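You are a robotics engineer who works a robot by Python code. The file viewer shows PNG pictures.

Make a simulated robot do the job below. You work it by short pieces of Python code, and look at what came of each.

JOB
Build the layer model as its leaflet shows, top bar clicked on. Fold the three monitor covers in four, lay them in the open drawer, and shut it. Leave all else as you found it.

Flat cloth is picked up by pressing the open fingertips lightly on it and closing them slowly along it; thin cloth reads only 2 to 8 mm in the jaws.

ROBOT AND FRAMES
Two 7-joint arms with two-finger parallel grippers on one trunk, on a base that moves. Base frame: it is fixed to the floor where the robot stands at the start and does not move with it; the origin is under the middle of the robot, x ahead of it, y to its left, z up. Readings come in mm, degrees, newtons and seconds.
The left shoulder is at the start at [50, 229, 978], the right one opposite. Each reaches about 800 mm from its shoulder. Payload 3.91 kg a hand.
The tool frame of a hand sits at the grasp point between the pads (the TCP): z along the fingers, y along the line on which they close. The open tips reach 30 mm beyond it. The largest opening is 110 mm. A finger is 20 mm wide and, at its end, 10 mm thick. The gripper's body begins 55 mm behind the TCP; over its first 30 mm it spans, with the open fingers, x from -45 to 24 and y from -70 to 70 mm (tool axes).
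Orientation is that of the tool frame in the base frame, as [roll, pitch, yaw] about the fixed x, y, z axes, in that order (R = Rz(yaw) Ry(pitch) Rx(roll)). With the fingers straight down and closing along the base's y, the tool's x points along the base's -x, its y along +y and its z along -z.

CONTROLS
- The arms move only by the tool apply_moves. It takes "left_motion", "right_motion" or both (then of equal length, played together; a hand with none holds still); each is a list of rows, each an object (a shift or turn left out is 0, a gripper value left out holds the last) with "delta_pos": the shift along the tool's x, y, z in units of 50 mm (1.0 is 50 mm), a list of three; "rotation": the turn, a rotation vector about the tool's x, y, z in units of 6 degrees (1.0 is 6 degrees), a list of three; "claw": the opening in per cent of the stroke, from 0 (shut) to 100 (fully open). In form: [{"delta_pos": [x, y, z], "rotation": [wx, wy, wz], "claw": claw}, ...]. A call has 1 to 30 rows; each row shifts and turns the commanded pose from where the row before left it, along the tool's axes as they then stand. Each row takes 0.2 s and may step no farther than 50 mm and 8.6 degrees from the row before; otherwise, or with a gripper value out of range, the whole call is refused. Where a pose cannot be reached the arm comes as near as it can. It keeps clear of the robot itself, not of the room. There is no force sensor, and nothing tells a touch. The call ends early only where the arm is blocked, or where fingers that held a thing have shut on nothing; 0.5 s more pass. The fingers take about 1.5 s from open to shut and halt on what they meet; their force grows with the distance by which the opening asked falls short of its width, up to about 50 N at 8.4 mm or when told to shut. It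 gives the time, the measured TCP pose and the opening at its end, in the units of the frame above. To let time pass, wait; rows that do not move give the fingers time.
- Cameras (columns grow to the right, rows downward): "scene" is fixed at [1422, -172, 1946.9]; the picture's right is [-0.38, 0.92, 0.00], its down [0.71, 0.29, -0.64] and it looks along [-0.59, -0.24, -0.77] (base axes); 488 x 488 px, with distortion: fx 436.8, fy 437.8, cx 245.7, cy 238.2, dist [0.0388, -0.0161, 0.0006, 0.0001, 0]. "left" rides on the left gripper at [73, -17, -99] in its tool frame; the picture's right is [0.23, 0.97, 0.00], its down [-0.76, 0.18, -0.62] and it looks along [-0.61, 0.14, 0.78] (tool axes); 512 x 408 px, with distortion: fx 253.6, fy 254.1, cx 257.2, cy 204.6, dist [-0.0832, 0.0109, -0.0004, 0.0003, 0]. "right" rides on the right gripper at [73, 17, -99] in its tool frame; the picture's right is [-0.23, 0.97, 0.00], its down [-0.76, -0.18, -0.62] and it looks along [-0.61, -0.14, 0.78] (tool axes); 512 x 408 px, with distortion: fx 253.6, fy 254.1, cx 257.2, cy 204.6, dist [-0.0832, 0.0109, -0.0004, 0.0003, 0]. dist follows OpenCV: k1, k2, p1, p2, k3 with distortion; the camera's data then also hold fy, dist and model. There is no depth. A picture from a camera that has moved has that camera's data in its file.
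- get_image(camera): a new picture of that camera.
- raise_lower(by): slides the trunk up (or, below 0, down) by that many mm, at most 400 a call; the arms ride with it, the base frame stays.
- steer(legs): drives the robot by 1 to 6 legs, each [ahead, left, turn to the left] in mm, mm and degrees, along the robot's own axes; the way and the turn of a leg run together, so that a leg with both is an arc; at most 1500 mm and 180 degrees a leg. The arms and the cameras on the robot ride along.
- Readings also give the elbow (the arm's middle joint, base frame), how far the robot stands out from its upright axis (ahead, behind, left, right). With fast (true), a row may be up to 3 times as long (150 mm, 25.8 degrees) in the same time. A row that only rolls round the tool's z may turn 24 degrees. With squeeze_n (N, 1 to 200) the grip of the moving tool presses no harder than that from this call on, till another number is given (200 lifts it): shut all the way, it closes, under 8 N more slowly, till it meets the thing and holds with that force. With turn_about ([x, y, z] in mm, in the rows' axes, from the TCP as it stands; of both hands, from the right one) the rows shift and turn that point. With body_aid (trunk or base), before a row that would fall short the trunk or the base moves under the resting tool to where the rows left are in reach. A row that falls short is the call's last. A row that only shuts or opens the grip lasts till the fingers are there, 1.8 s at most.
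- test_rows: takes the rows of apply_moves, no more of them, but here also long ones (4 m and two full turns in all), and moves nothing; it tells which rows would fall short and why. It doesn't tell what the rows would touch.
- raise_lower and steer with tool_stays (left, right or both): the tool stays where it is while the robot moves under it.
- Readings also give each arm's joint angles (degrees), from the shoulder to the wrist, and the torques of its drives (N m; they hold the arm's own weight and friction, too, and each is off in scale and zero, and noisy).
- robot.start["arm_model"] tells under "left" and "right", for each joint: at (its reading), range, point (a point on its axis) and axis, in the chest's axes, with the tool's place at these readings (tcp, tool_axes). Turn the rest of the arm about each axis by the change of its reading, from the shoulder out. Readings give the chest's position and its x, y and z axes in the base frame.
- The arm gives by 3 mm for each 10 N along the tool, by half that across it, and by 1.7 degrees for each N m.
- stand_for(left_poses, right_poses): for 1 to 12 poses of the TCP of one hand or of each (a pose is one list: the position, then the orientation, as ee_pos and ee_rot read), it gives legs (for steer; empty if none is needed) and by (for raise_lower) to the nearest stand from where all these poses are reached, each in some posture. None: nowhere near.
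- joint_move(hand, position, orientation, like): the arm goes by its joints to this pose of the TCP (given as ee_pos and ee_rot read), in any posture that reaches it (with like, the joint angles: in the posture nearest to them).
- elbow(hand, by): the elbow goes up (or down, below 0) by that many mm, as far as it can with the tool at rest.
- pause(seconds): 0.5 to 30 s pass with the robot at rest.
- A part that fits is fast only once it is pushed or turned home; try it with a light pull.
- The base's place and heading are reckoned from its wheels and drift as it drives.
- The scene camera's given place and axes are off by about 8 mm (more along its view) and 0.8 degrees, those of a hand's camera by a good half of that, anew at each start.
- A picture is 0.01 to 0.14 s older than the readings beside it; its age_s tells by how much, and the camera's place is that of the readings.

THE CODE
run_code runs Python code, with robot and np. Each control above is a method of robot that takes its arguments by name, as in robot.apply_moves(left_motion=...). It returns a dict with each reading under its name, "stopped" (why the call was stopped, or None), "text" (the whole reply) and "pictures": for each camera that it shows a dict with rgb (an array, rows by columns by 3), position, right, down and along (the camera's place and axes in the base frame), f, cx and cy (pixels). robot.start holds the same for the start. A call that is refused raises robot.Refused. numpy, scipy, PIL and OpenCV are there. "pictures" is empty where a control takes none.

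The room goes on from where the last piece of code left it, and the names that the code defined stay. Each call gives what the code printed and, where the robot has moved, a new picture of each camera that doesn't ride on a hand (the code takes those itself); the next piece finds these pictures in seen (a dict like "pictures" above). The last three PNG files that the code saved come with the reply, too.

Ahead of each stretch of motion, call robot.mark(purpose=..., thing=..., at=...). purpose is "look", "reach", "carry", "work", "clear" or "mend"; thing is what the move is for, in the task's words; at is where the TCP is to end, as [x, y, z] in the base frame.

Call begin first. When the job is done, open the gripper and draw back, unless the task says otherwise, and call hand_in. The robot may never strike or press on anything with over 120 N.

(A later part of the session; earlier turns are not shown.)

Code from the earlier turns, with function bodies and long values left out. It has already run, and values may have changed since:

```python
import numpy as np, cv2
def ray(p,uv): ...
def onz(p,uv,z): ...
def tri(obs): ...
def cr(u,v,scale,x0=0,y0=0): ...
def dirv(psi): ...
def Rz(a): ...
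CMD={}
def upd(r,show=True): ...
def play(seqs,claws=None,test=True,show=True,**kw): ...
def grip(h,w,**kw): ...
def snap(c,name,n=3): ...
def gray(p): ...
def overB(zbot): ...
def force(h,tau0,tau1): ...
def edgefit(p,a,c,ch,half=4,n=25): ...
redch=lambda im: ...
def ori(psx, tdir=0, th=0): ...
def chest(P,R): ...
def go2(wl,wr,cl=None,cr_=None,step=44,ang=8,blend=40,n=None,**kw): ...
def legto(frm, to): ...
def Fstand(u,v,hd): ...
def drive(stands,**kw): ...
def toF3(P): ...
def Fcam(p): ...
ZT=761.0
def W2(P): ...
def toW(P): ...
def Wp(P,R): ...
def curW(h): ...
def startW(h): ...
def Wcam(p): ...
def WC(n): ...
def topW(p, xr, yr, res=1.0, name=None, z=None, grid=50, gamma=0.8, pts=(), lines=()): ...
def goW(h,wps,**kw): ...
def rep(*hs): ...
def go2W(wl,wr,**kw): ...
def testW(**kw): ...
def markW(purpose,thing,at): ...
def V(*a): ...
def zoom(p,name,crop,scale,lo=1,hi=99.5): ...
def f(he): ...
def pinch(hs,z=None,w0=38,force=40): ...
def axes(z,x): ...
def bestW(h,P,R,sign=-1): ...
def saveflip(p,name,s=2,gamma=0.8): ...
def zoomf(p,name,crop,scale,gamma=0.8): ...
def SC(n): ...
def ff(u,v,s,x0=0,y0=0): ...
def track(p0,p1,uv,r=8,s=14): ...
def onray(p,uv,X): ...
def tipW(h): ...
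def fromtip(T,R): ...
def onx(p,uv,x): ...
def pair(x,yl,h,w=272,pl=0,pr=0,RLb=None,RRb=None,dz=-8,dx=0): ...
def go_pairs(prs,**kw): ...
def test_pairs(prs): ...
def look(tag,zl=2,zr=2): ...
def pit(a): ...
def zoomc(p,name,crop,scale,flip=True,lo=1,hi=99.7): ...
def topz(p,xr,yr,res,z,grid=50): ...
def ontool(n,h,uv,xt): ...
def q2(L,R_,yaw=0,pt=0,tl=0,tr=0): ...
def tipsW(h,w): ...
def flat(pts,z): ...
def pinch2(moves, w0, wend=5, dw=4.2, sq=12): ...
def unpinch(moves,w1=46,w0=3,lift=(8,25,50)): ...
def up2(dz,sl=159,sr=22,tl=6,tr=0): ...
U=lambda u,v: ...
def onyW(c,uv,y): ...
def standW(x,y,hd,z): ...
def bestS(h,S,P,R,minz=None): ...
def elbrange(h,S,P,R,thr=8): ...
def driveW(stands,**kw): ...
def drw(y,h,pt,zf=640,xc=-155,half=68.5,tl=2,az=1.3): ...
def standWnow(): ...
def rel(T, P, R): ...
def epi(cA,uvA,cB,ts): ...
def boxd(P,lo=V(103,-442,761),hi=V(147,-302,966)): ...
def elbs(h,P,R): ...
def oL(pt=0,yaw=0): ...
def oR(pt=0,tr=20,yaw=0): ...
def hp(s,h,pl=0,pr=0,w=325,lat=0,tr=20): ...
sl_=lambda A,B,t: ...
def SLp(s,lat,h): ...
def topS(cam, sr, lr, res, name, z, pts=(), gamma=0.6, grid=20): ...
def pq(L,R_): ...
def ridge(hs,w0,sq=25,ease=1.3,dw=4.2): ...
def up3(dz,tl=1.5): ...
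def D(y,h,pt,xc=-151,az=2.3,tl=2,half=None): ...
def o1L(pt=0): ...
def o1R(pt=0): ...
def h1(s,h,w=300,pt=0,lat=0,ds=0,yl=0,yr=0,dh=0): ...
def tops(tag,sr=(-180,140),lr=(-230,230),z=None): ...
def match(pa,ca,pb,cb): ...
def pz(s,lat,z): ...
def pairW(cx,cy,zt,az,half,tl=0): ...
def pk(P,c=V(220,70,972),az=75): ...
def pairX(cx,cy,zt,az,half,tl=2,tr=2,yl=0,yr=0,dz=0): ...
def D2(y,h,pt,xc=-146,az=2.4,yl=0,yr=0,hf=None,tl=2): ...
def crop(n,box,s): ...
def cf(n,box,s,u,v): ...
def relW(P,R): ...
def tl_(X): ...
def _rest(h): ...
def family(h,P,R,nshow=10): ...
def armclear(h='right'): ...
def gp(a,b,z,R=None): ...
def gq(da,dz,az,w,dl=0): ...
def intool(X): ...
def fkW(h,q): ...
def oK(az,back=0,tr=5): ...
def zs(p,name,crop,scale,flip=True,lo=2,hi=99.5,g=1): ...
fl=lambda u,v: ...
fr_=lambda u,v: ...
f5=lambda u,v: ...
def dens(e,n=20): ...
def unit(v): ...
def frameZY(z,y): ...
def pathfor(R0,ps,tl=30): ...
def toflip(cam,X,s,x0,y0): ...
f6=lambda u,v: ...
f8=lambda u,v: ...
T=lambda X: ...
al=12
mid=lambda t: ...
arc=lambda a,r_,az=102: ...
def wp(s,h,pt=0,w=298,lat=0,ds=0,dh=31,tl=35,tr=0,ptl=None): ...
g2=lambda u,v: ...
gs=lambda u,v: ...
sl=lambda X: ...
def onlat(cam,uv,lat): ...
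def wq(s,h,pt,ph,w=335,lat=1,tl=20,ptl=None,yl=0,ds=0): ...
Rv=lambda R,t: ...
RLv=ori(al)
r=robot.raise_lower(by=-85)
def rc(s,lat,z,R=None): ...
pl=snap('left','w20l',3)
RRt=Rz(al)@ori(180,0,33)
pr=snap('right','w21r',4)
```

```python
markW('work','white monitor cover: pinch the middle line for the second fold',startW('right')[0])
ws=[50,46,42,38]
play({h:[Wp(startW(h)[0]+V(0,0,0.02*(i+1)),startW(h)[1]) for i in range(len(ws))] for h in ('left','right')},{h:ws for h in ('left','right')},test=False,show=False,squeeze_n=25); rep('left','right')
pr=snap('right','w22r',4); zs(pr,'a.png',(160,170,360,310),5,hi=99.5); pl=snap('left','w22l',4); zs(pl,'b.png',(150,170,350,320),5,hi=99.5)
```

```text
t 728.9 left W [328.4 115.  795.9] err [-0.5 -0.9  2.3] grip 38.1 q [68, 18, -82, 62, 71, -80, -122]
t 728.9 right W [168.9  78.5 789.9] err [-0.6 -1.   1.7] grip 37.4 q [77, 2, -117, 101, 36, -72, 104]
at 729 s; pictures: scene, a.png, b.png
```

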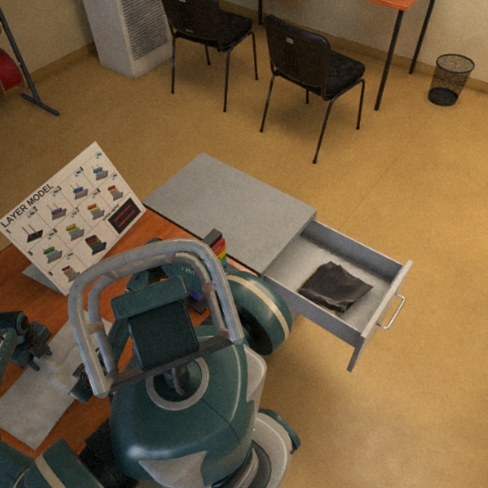

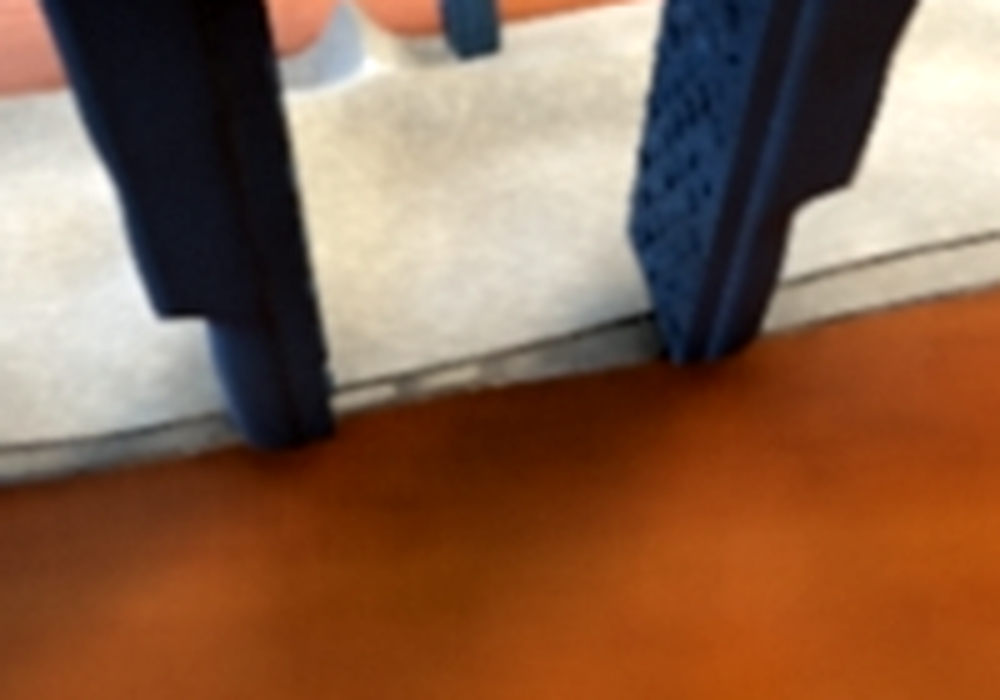

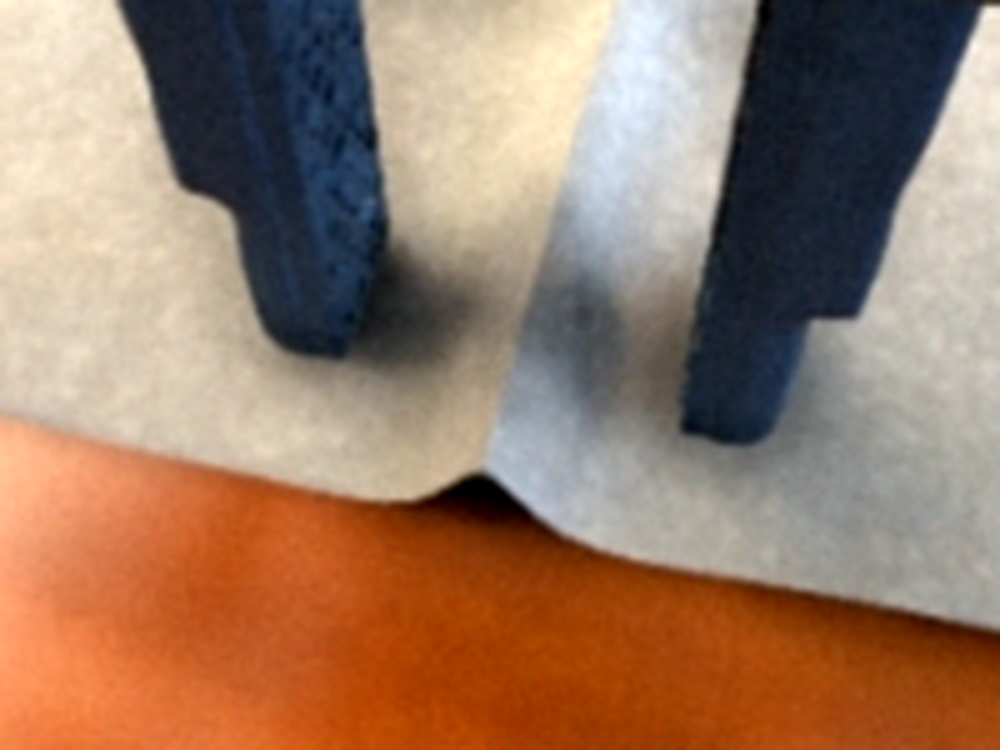

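```python
markW('mend','white monitor cover: reset the right pinch onto the hem',rc(-147,2.5,757.5)[0])
RRt=Rz(al)@ori(180,0,20); Rh=Rz(al)@ori(180,0,27)
seq=[rc(-150.5,2.5,763,Rz(al)@ori(180,0,32)),rc(-149,2.5,765,Rh),rc(-147.3,2.5,765,Rz(al)@ori(180,0,22)),rc(-147.3,2.5,763),rc(-147.3,2.5,760),rc(-147.3,2.5,757.5)]
play({'right':[Wp(*w) for w in seq]},{'right':[38,48,54,54,54,54]},show=False); rep('right')
pr=snap('right','w23r',4); zs(pr,'a.png',(160,170,360,310),5,hi=99.5)
ws=[50,46,42,38]
play({h:[Wp(startW(h)[0]+V(0,0,0.02*(i+1)),startW(h)[1]) for i in range(len(ws))] for h in ('right',)},{h:ws for h in ('right',)},test=False,show=False,squeeze_n=25); rep('left','right')
pr=snap('right','w24r',4); zs(pr,'b.png',(160,170,360,310),5,hi=99.5)
```

```text
t 730.3 right W [179.3  81.4 792.1] err [-0.3 -0.3  3. ] grip 54.0 q [78, 2, -112, 93, 55, -68, 90]
t 732.1 left W [328.5 115.  795.9] err [-0.4 -0.9  2.3] grip 38.1 q [68, 18, -82, 62, 71, -81, -122]
t 732.1 right W [179.6  81.9 792. ] err [0.  0.3 2.8] grip 37.4 q [78, 2, -112, 93, 55, -67, 90]
at 732 s; pictures: scene, a.png, b.png
```

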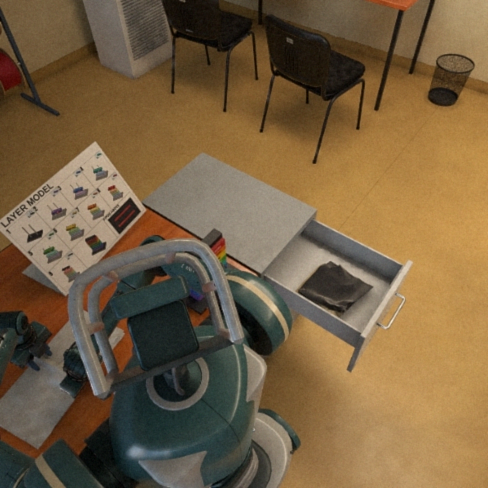

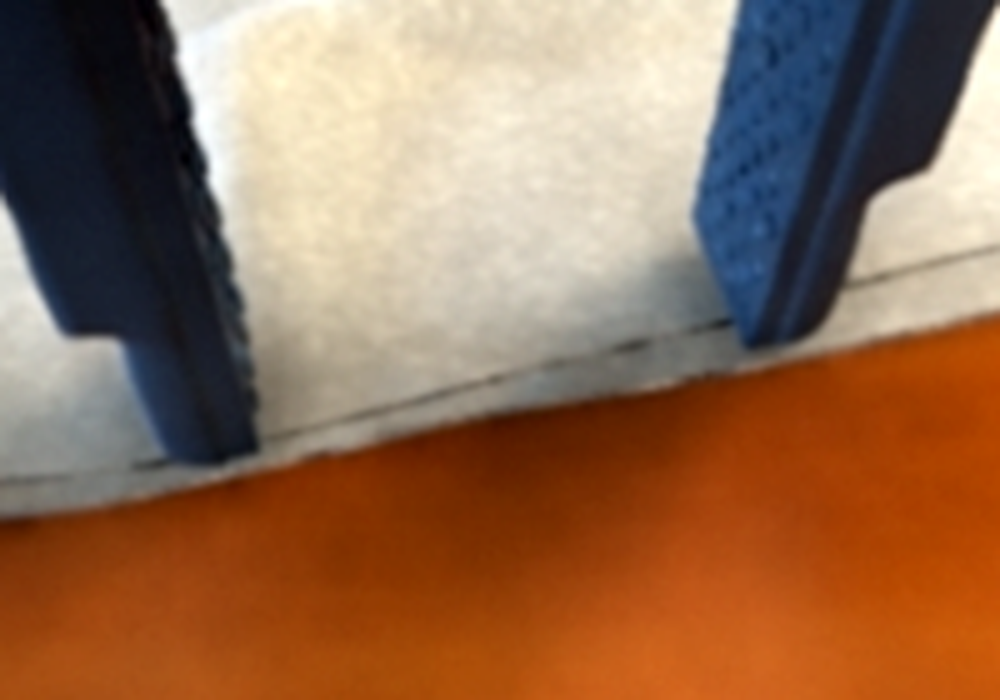

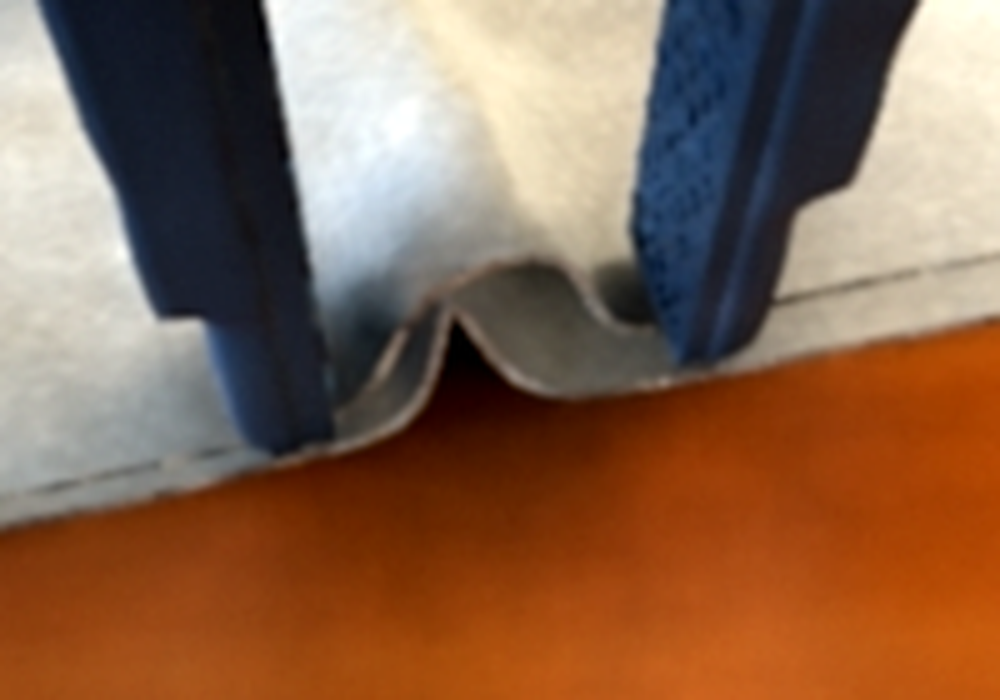

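```python
markW('work','white monitor cover: pinch the middle line for the second fold',startW('right')[0])
ridge(['left','right'],38)
pr=snap('right','w25r',4); zs(pr,'a.png',(160,170,360,310),5,hi=99.5); pl=snap('left','w25l',4); zs(pl,'b.png',(150,170,350,320),5,hi=99.5)
print(sl(tipW('left')),sl(tipW('right')))
```

```text
t 736.3 left W [328.3 115.5 796.1] err [-0.6 -0.5  1. ] grip 4.4 q [68, 18, -82, 62, 71, -81, -122]
t 736.3 right W [179.4  81.6 792.1] err [-0.1 -0.   1.4] grip 10.7 q [78, 2, -112, 93, 55, -67, 90]
[5. 5. 4.] [-138.    2.    2.]
at 736 s; pictures: scene, a.png, b.png
```

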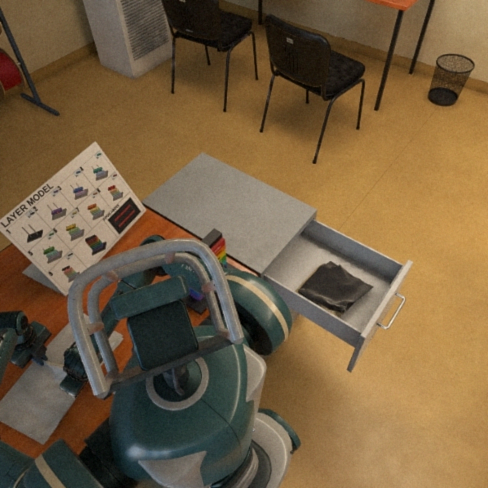

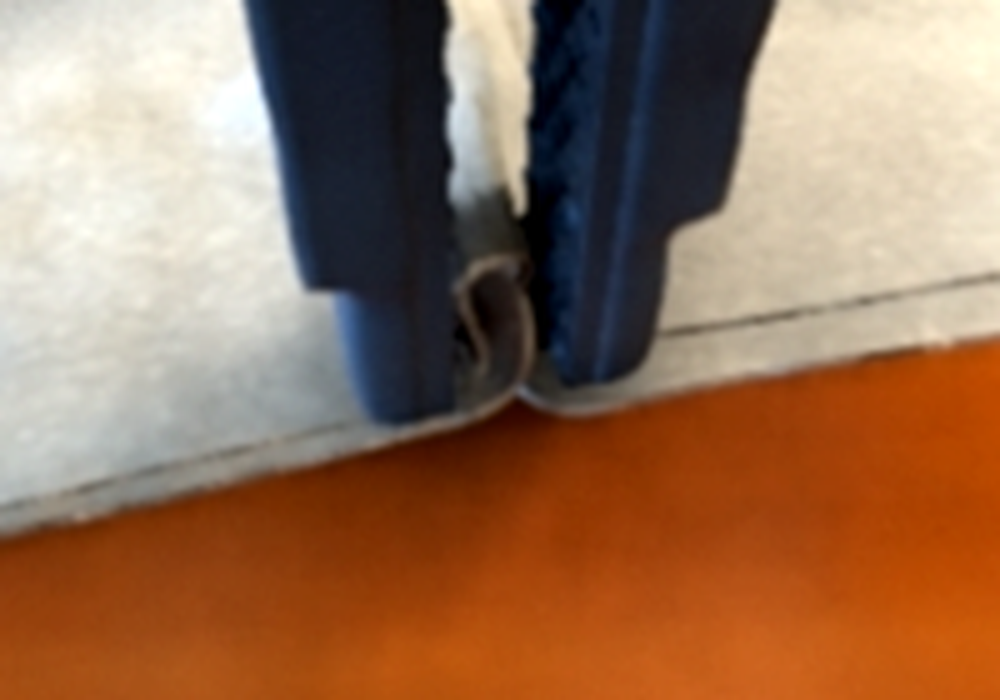

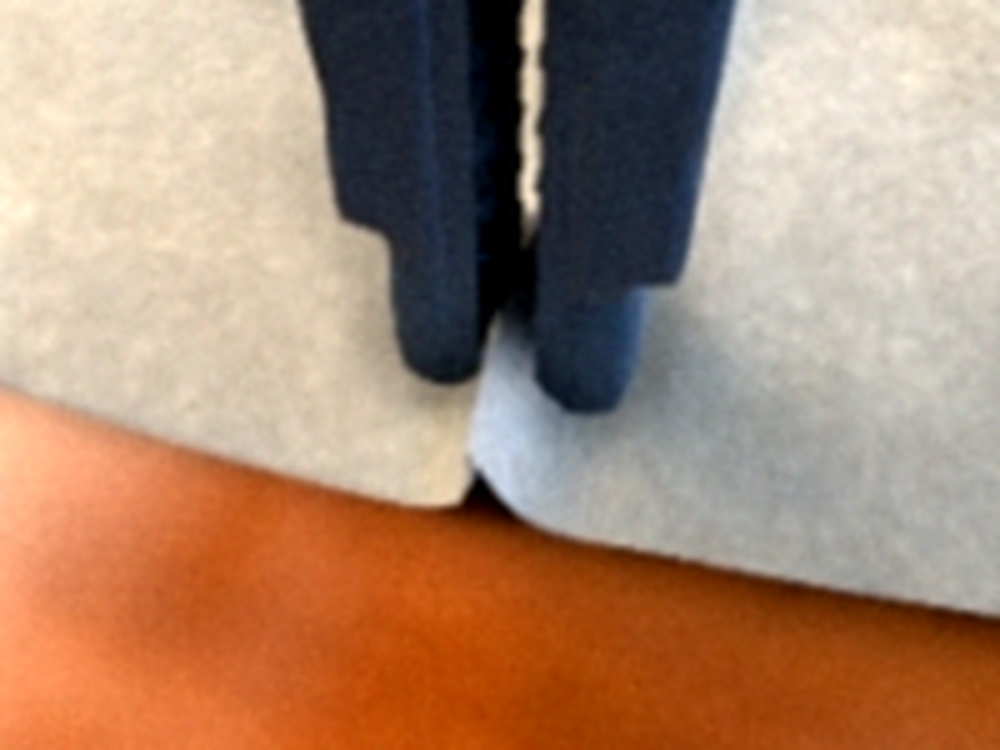

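```python
def lf(h,dsl=0,tr=20,s0=-66.5,lat=3.5,w=142):
    return fromtip(SLp(s0+w/2,lat+1.5,h+3),RLv),fromtip(SLp(s0-w/2,lat-1.5,h),Rz(al)@ori(180,0,tr))
markW('work','white monitor cover: second fold by lifting its middle',lf(205)[1][0])
go_pairs([lf(40,w=141),lf(120,tr=18,w=140),lf(205,tr=15,w=140,s0=-72)],step=16,ang=5,blend=20)
r=robot.pause(seconds=0.5); upd(r,False); print(armclear())
look('w26')
```

```text
t 739.7 left W [322.2 114.4 999.6] err [ 0.2 -0.1  0.6] grip 4.4 q [85, 22, -75, 74, 82, -102, -116]
t 739.7 right W [178.6  79.7 995. ] err [ 0.5 -1.1  0. ] grip 10.7 q [98, 6, -93, 100, 82, -84, 81]
(array([ 122., -231., 1193.]), 235)
at 740 s; pictures: scene, a.png, b.png, c.png
```

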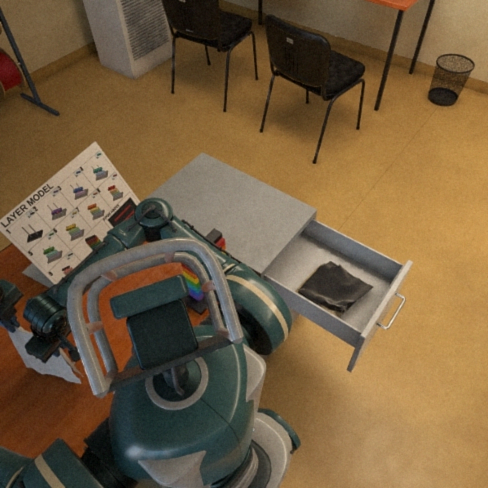

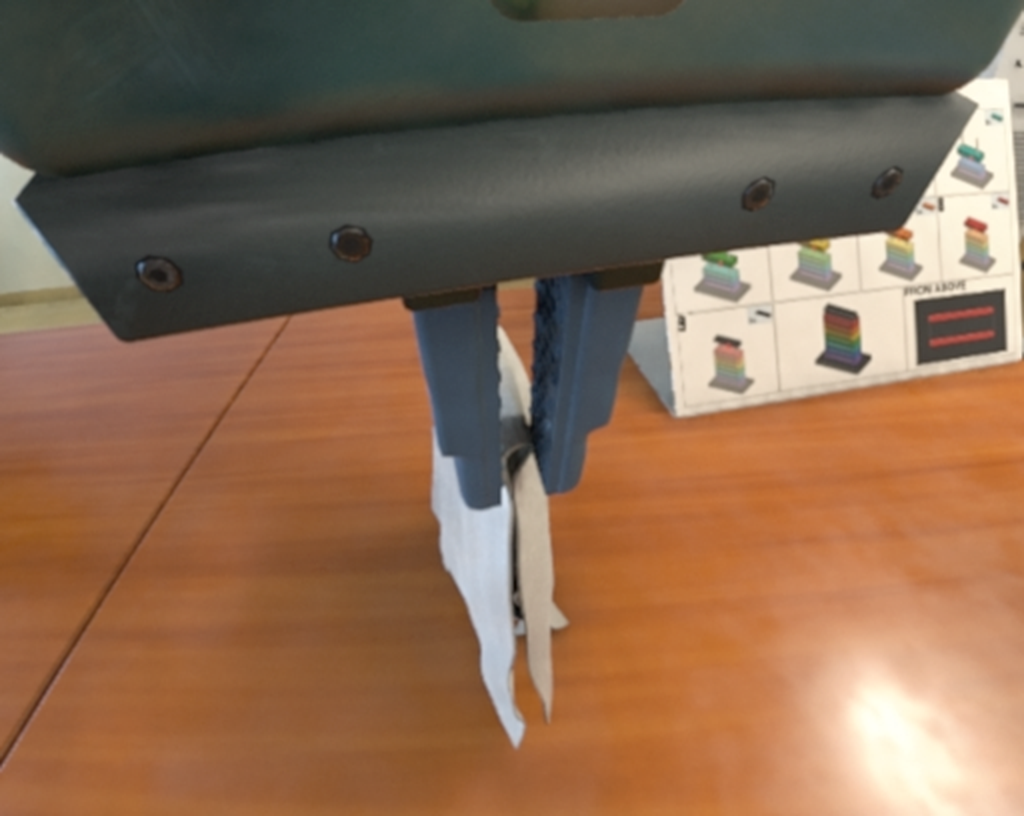

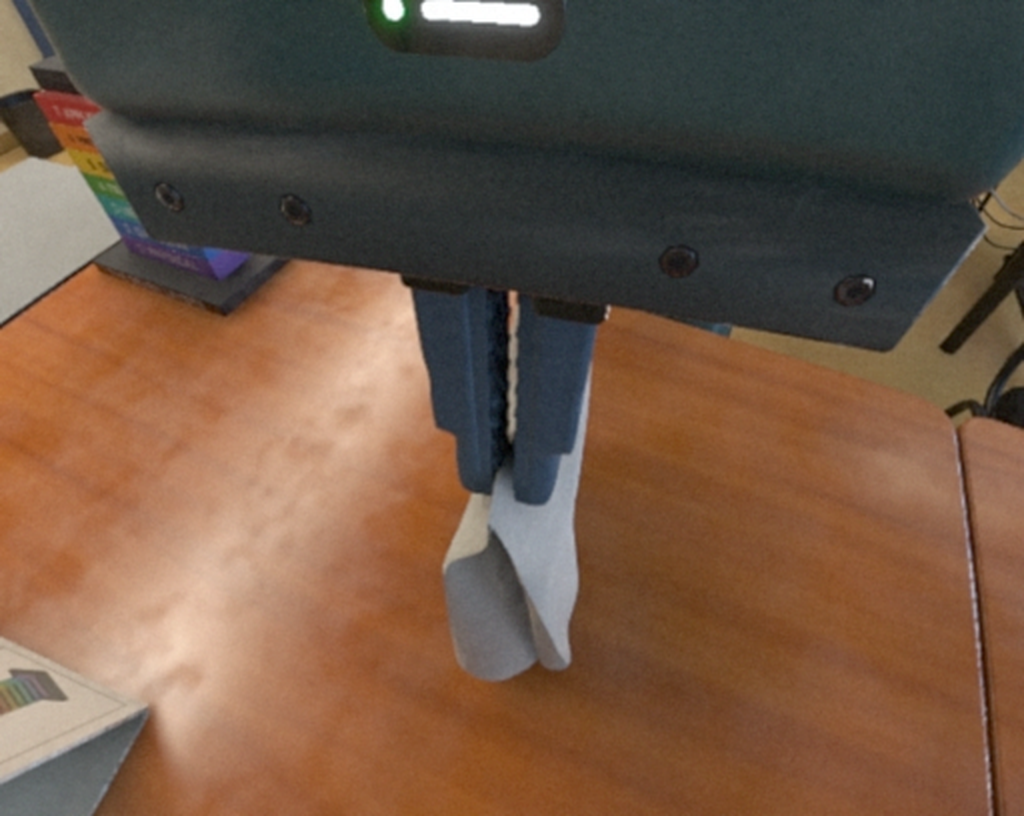

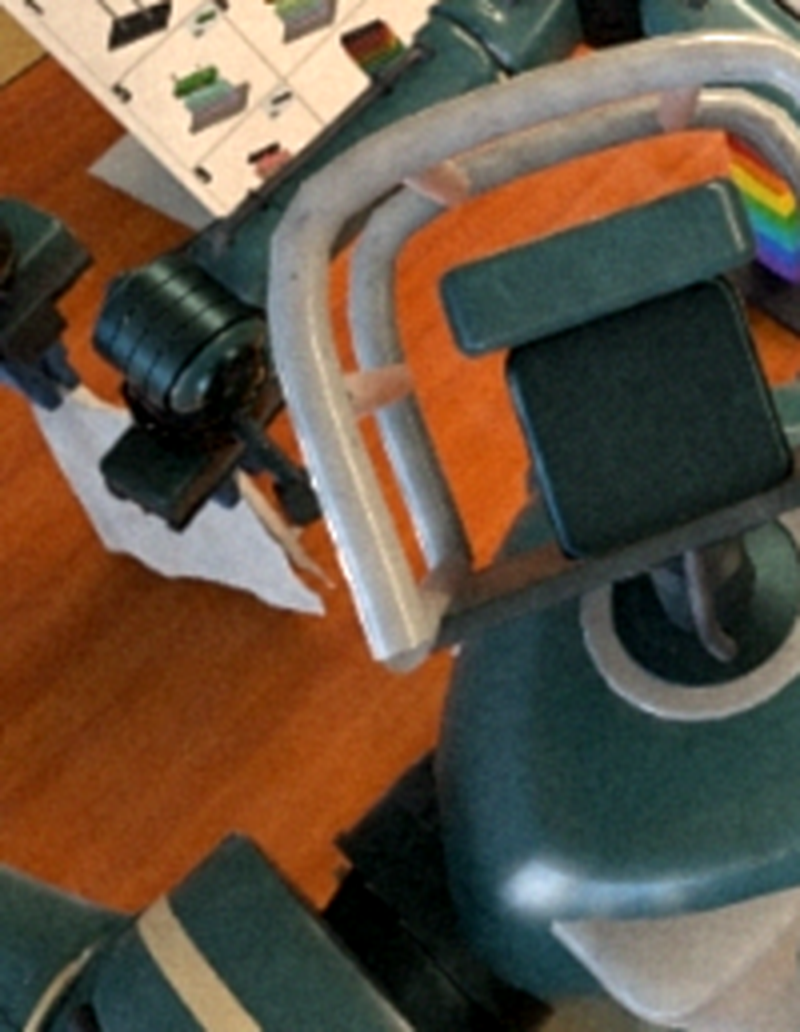

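```python
pr=snap('right','w27r',6); zs(pr,'a.png',(200,190,310,385),5.5,hi=99.8,lo=5); pl=snap('left','w27l',6); zs(pl,'b.png',(205,210,305,350),7,hi=99.5); ps=snap('scene','w27s',6); zoom(ps,'c.png',(0,305,100,400),9)
```

```text
at 740 s; pictures: a.png, b.png, c.png
```

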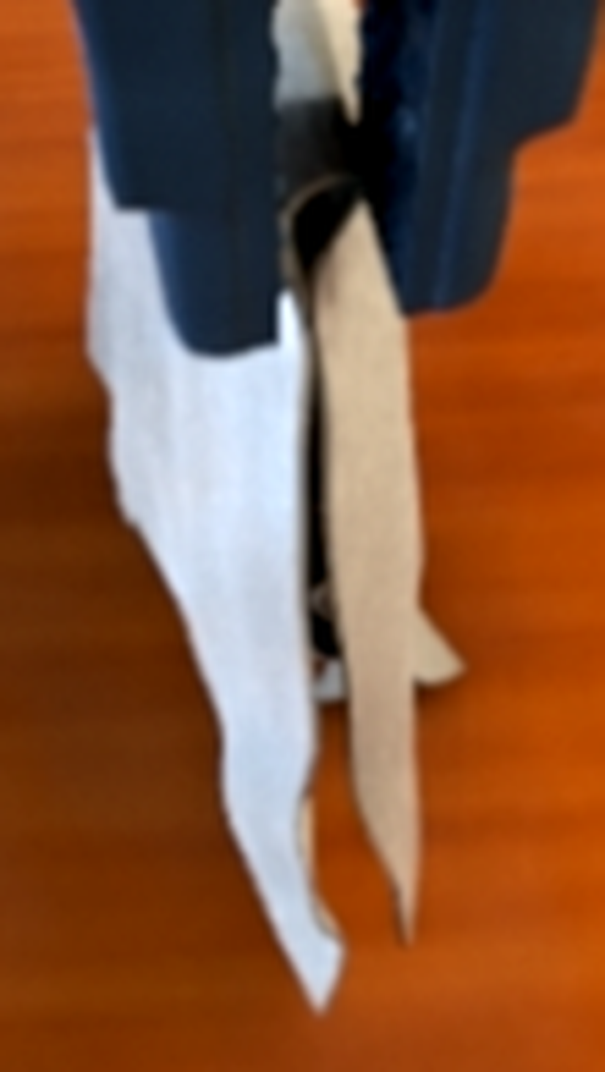

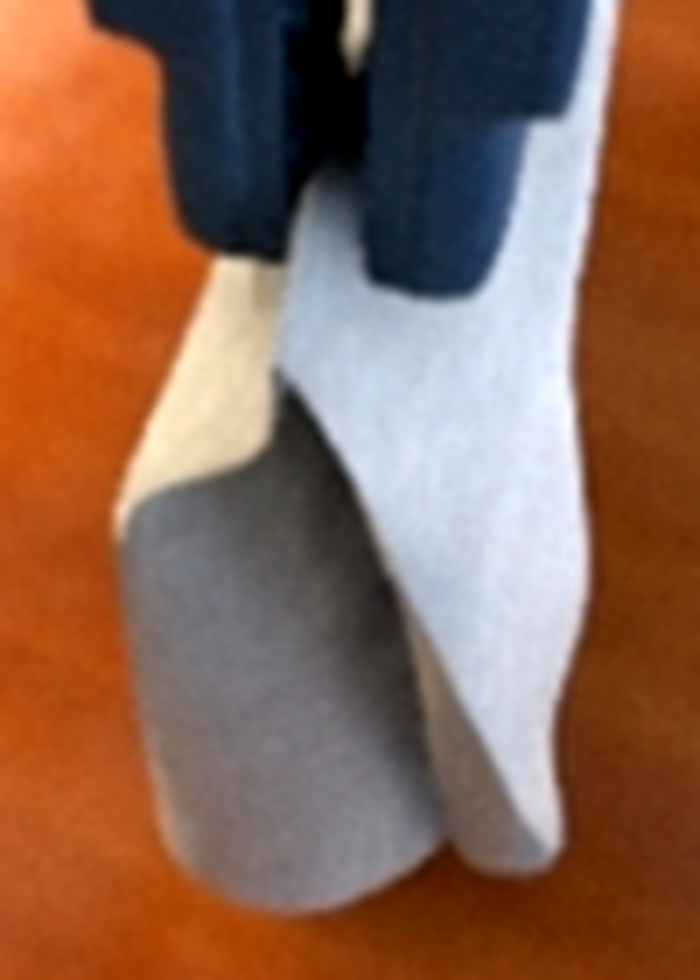

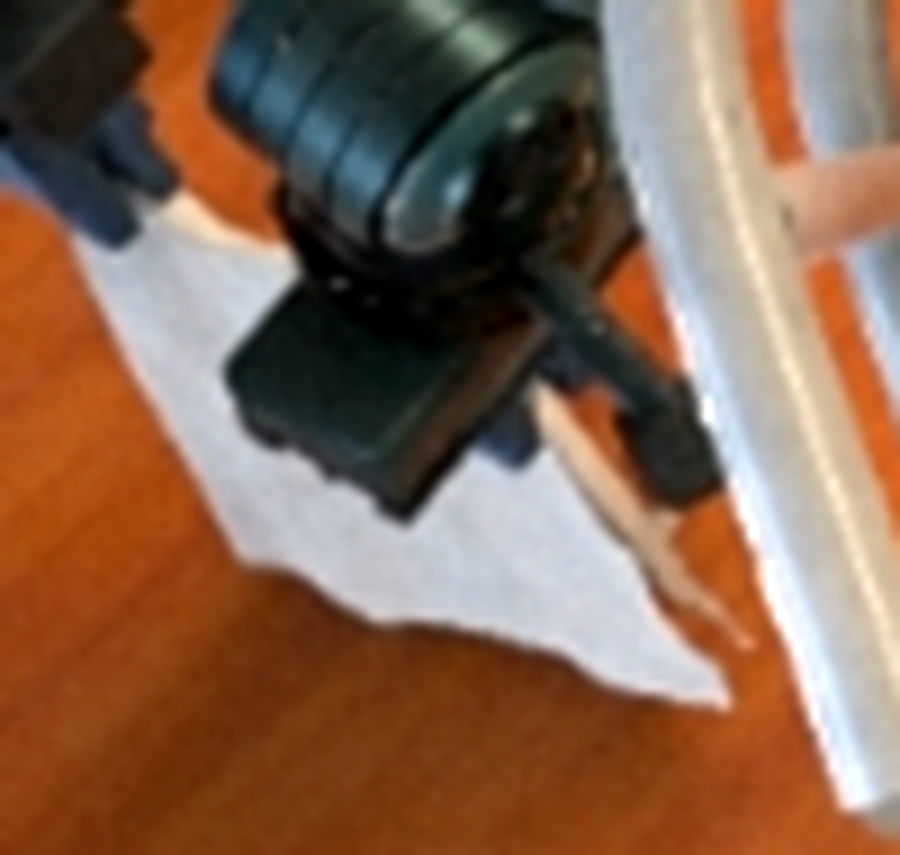

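```python
Ra=WC('w27r'); Sa=SC('w27s'); La=WC('w27l')
fa=lambda u,v:np.array(ff(u,v,5.5,200,190)); sa=lambda u,v:np.array(cr(u,v,9,0,305))
for nm,a,b in [('outer L',(322,1015),(733,707)),('outer R',(410,943),(755,648)),('inner R',(466,668),(682,520))]:
    X,res=tri([(Ra,fa(*a)),(Sa,sa(*b))]); print(nm,sl(X),res)
print('inner on table',sl(onz(Ra,fa(466,668),ZT+2)),sl(onz(Ra,fa(330,700),ZT+2)))
def tp(a,s,h,w=140,lat=3.5,tr=15,tl=0,az=None):
    az=al if az is None else az; Q=Rz(az)@pit(a); T=SLp(s,lat,h)
    return fromtip(T+Q@V(w,3,3),Q@ori(0,180,tl)),fromtip(T,Q@ori(180,0,tr))
for az in (12,25):
  for a in (30,55):
    A,B=tp(a,-80,215,az=az,tr=8); print(az,a,bestW('left',*A),bestW('right',*B))
family('right',*tp(55,-80,215,tr=8)[1],nshow=6)
prs=[tp(28,-115,212,tr=12),tp(55,-80,215,tr=8)]
print(testW(left=[p[0] for p in prs],right=[p[1] for p in prs]))
```

```text
outer L [-165.   15.   68.] [array([2.3, 1.6]), array([ 0.9, -0.3])]
outer R [-159.   -1.   67.] [array([1.6, 0.8]), array([ 0.6, -0.2])]
inner R [-103.  -29.   47.] [array([1.1, 1.4]), array([0.7, 0.1])]
inner on table [-81. -37.   2.] [-81.  -5.   2.]
12 30 (38, [115, 25, -109, 90, 83, -76, -101]) (29, [92, 6, -93, 104, 53, -84, 87])
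12 55 (30, [119, 27, -109, 114, 57, -85, -76]) (27, [93, 4, -107, 114, 23, -88, 107])
25 30 (35, [117, 25, -112, 91, 84, -80, -89]) (35, [90, 12, -90, 107, 54, -77, 73])
25 55 (28, [127, 19, -118, 110, 67, -87, -64]) (25, [107, 7, -120, 119, 22, -68, 116])
[ -47. -150.  881.] 214 [ 24.  -9. -54. 114. -25. -86.  36.] 14
[  27. -204.  927.] 124 [ 42.   1. -66. 114. -13. -93.  55.] 22
[  86. -234. 1004.] 80 [ 61.   7. -81. 114.   1. -95.  75.] 20
[ 119. -237. 1100.] 149 [ 81.   7. -97. 114.  15. -92.  95.] 23
[ 122. -210. 1199.] 245 [ 100.    2. -113.  114.   27.  -85.  114.] 25
[  93. -159. 1282.] 315 [ 117.   -8. -125.  114.   37.  -74.  132.] 15
[  37.  -93. 1336.] 351 [ 133.  -21. -135.  114.   43.  -60.  149.] 2
every row is in reach
at 740 s; pictures: scene
```

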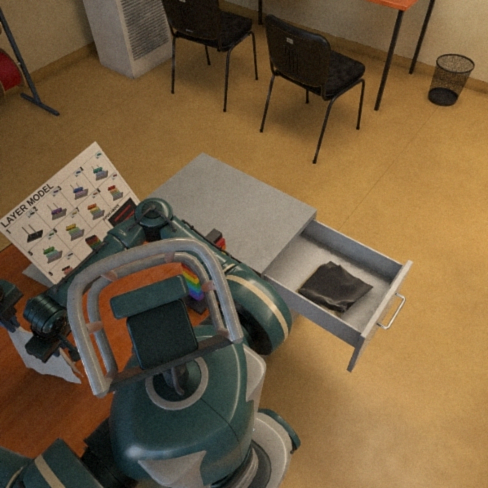

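```python
prs=[tp(26,-118,218,tr=12),tp(56,-85,228,tr=8)]
markW('mend','white monitor cover: nest the slipped inner layer',prs[-1][1][0])
go_pairs(prs,step=30,ang=7,blend=30)
r=robot.pause(seconds=0.7); upd(r,False); print(armclear())
pr=snap('right','w28r',5); saveflip(pr,'a.png',2); pl=snap('left','w28l',4); saveflip(pl,'b.png',2); ps=snap('scene','w28s',4); zoom(ps,'c.png',(0,270,130,410),6)
```

```text
t 742.8 left W [ 290.3  109.3 1123.4] err [-0.  -0.  -0.1] grip 4.4 q [98, 29, -83, 115, 44, -103, -89]
t 742.8 right W [ 214.4   89.4 1001.4] err [-0.4 -0.8 -0.8] grip 10.7 q [100, 3, -110, 116, 27, -86, 113]
(array([ 122., -215., 1198.]), 243)
at 744 s; pictures: scene, a.png, b.png, c.png
```

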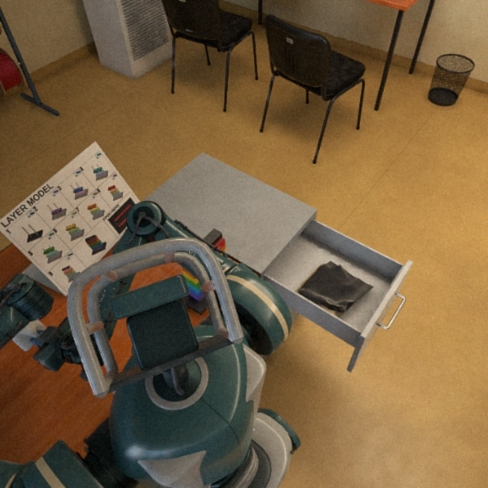

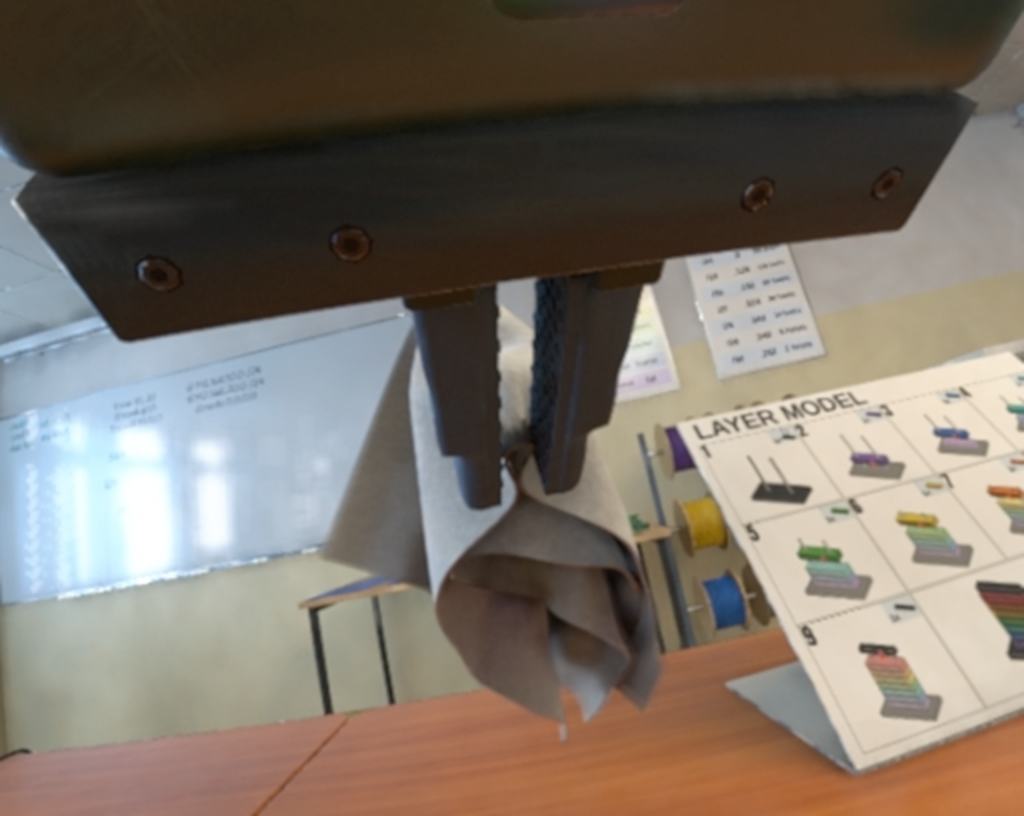

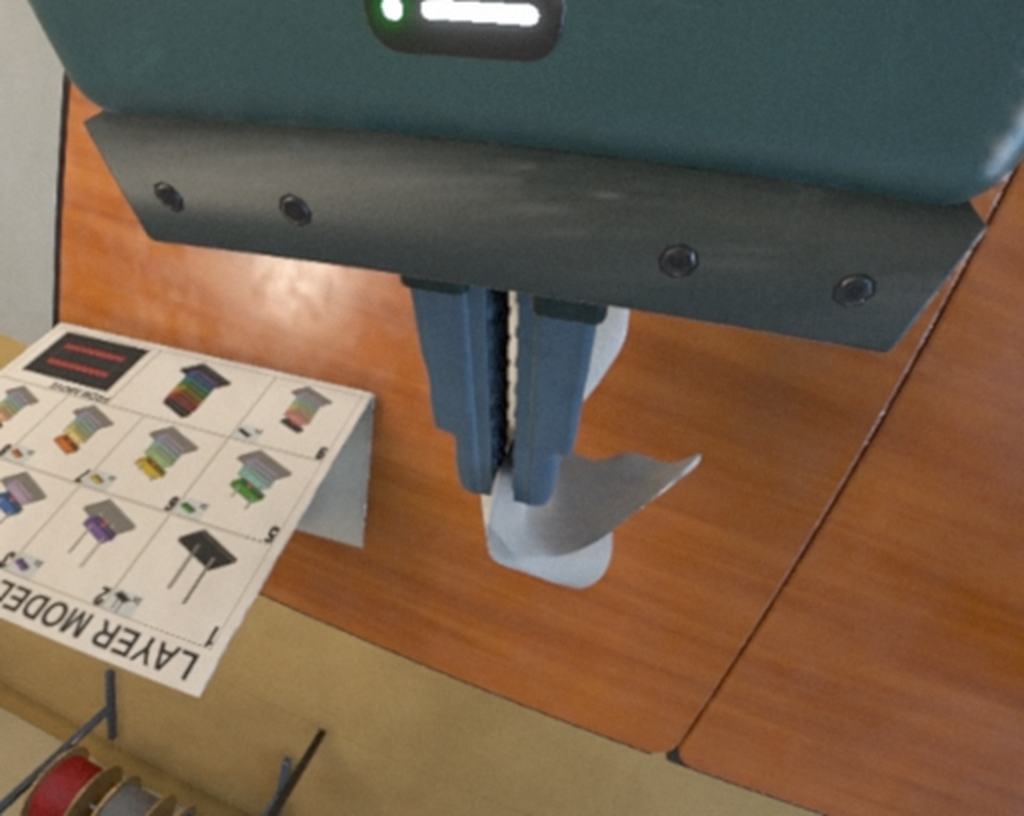

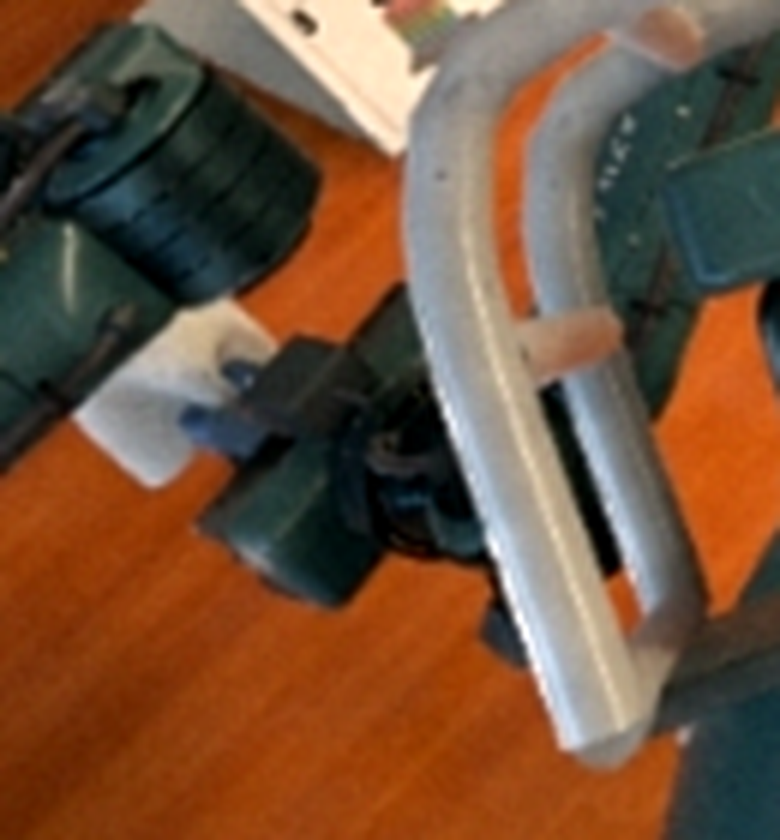

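```python
pr=snap('right','w29r',8); zs(pr,'a.png',(150,200,345,380),5.2,hi=97,lo=1,g=0.8)
Ra=WC('w29r'); Pr,Rr2=curW('right')
def tl_(uv,ts=(140,160,180,200,230)):
    d=Rr2.T@unit(ray(Ra,uv)); o=Rr2.T@(np.array(Ra['position'])-Pr); return [(o+d*t).round().tolist() for t in ts]
for q in [(515,450),(520,500),(530,558),(450,578),(620,572),(545,603)]: print(q,tl_(g2(*q)))
print('left tip in right tool',(Rr2.T@(tipW('left')-Pr)).round())
```

```text
(515, 450) [[-1.0, -0.0, 19.0], [-12.0, -3.0, 36.0], [-23.0, -6.0, 52.0], [-33.0, -8.0, 69.0], [-50.0, -12.0, 94.0]]
(520, 500) [[11.0, 1.0, 26.0], [1.0, -1.0, 44.0], [-8.0, -4.0, 61.0], [-17.0, -6.0, 79.0], [-30.0, -10.0, 105.0]]
(530, 558) [[25.0, 2.0, 32.0], [18.0, -1.0, 51.0], [10.0, -3.0, 69.0], [3.0, -5.0, 88.0], [-7.0, -9.0, 116.0]]
(450, 578) [[25.0, 23.0, 33.0], [18.0, 24.0, 52.0], [11.0, 25.0, 71.0], [4.0, 25.0, 90.0], [-7.0, 26.0, 118.0]]
(620, 572) [[34.0, -20.0, 31.0], [29.0, -25.0, 49.0], [23.0, -31.0, 68.0], [17.0, -36.0, 86.0], [9.0, -45.0, 114.0]]
(545, 603) [[36.0, 1.0, 36.0], [31.0, -2.0, 55.0], [25.0, -5.0, 74.0], [20.0, -7.0, 93.0], [11.0, -11.0, 122.0]]
left tip in right tool [-140.    3.   45.]
at 744 s; pictures: a.png
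```

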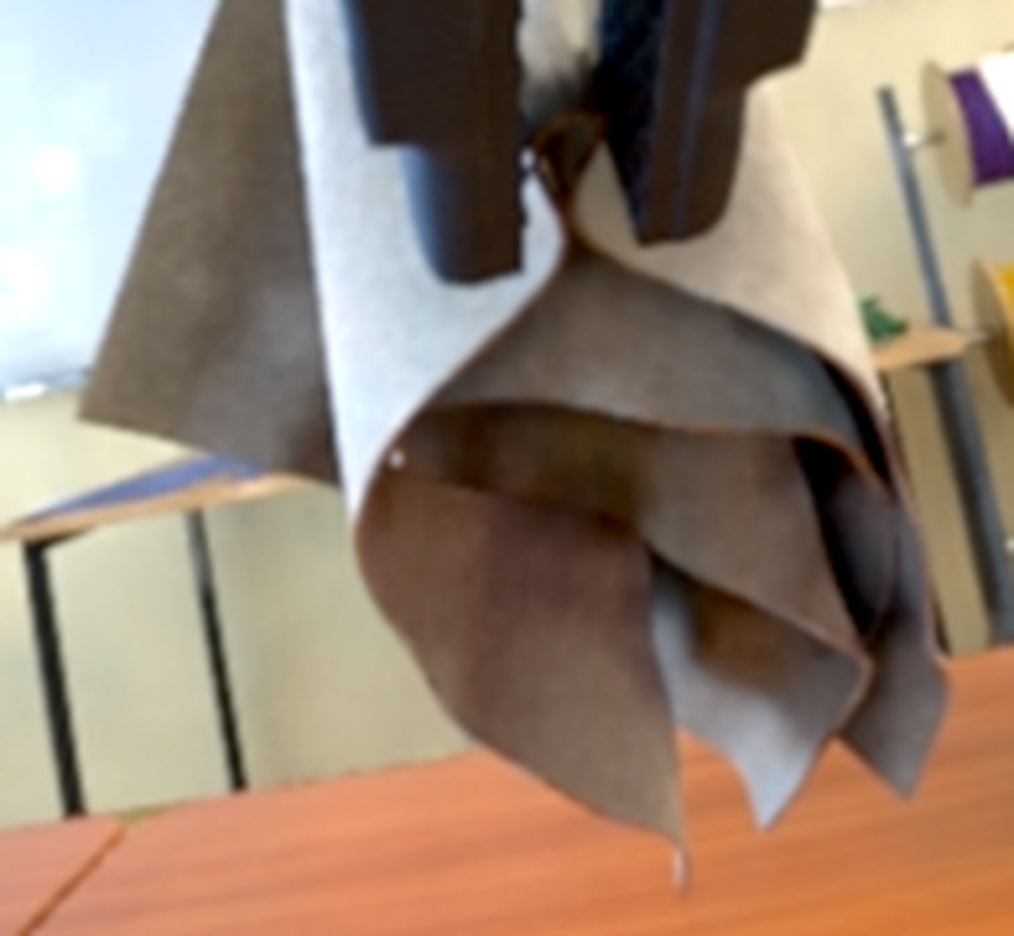

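```python
Rh=ori(125,125,12); Ph=V(275,-30,1215)
s1=tp(20,-120,300,tr=8); T2=SLp(-130,-15,385)
s2=(fromtip(T2+Rz(al)@pit(-28)@V(136,3,3),Rz(al)@pit(-8)@ori(0)),fromtip(T2,Rz(al)@ori(180,0,2)))
PLo=Ph+dirv(125)*250+V(0,0,-150); RLo=ori(125,-55,68)
print(bestW('left',*s2[0]),bestW('right',*s2[1]),bestW('right',Ph,Rh),bestW('left',PLo,RLo),PLo)
wl2=[(s2[0][0]+V(5,30,25),ori(25)),(V(270,220,1110),ori(75,-60,30)),(PLo,RLo)]
print(testW(left=[s1[0],s2[0]]+wl2,right=[s1[1],s2[1],s2[1],((s2[1][0]+Ph)/2,ori(158,140,5)),(Ph,Rh)]))
```

```text
(22, [121, 9, -125, 55, 137, -93, -131]) (24, [129, 1, -103, 73, 129, -91, 54]) (17, [129, 7, -117, 54, 145, -98, 96]) (-3, [144, -20, 148, 147, -71, -97, -161]) [ 131.6  174.8 1065. ]
left hand would fall short: row 5 (row 5: joint 4 at its end (1 is at the shoulder); short by 10.0 mm and 4.0 degrees; the last pose is in reach with the trunk moved by -100.0 mm; with body_aid the robot looks for a place from which the rows are in reach)
at 744 s; pictures: scene
```

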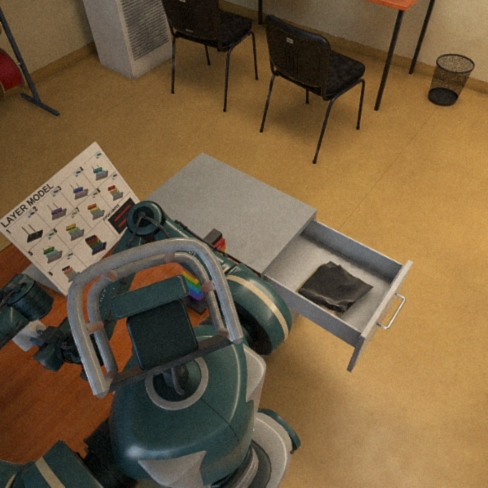

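```python
Rh=ori(113,113,12); Ph=V(300,-20,1213)
PLo=Ph+dirv(113)*205+V(0,0,-140); RLo=ori(113,-67,64)
print(bestW('right',Ph,Rh),bestW('left',PLo,RLo),PLo)
wl2=[(s2[0][0]+V(8,35,20),ori(25)),(V(290,200,1110),ori(70,-65,30)),(PLo,RLo)]
wr2=[((s2[1][0]+Ph)/2,ori(152,130,5)),(Ph,Rh)]
t=testW(left=[s1[0],s2[0]]+wl2,right=[s1[1],s2[1],s2[1]]+wr2); print(t)
if 'every row' in t:
    markW('mend','white monitor cover: hang it from the middle of its edge',Ph)
    go_pairs([s1,s2],step=34,ang=8,blend=40)
    grip('left',40,show=False)
    pr=snap('right','w30r',2); saveflip(pr,'c.png',2)
    go2W(wl2,wr2,cl=70,step=30,ang=7,blend=40)
    r=robot.pause(seconds=1.5); upd(r,False); print(armclear())
    pr=snap('right','w31r',3); saveflip(pr,'a.png',2); pl=snap('left','w31l',3); saveflip(pl,'b.png',2)
```

```text
(18, [128, 2, -119, 45, 146, -97, 104]) (22, [28, 33, -2, 122, 84, -83, -22]) [ 219.9  168.7 1073. ]
every row is in reach
t 746.9 left W [ 323.8   96.9 1114.6] err [ 0.6 -0.4  0.1] grip 4.4 q [103, 13, -83, 54, 102, -110, -122]
t 746.9 right W [ 200.2   68.3 1175.2] err [ 0.3  0.2 -0.8] grip 10.7 q [114, 1, -81, 73, 109, -104, 61]
t 753.0 left W [ 220.2  168.8 1073.6] err [0.3 0.1 0.6] grip 70.3 q [74, 74, -71, 121, 117, -36, -32]
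t 753.0 right W [ 301.2  -20.4 1211.7] err [ 1.2 -0.4 -1.3] grip 11.1 q [116, 5, -89, 45, 119, -106, 112]
(array([  93., -226., 1289.]), 306)
at 756 s; pictures: scene, c.png, a.png, b.png
```

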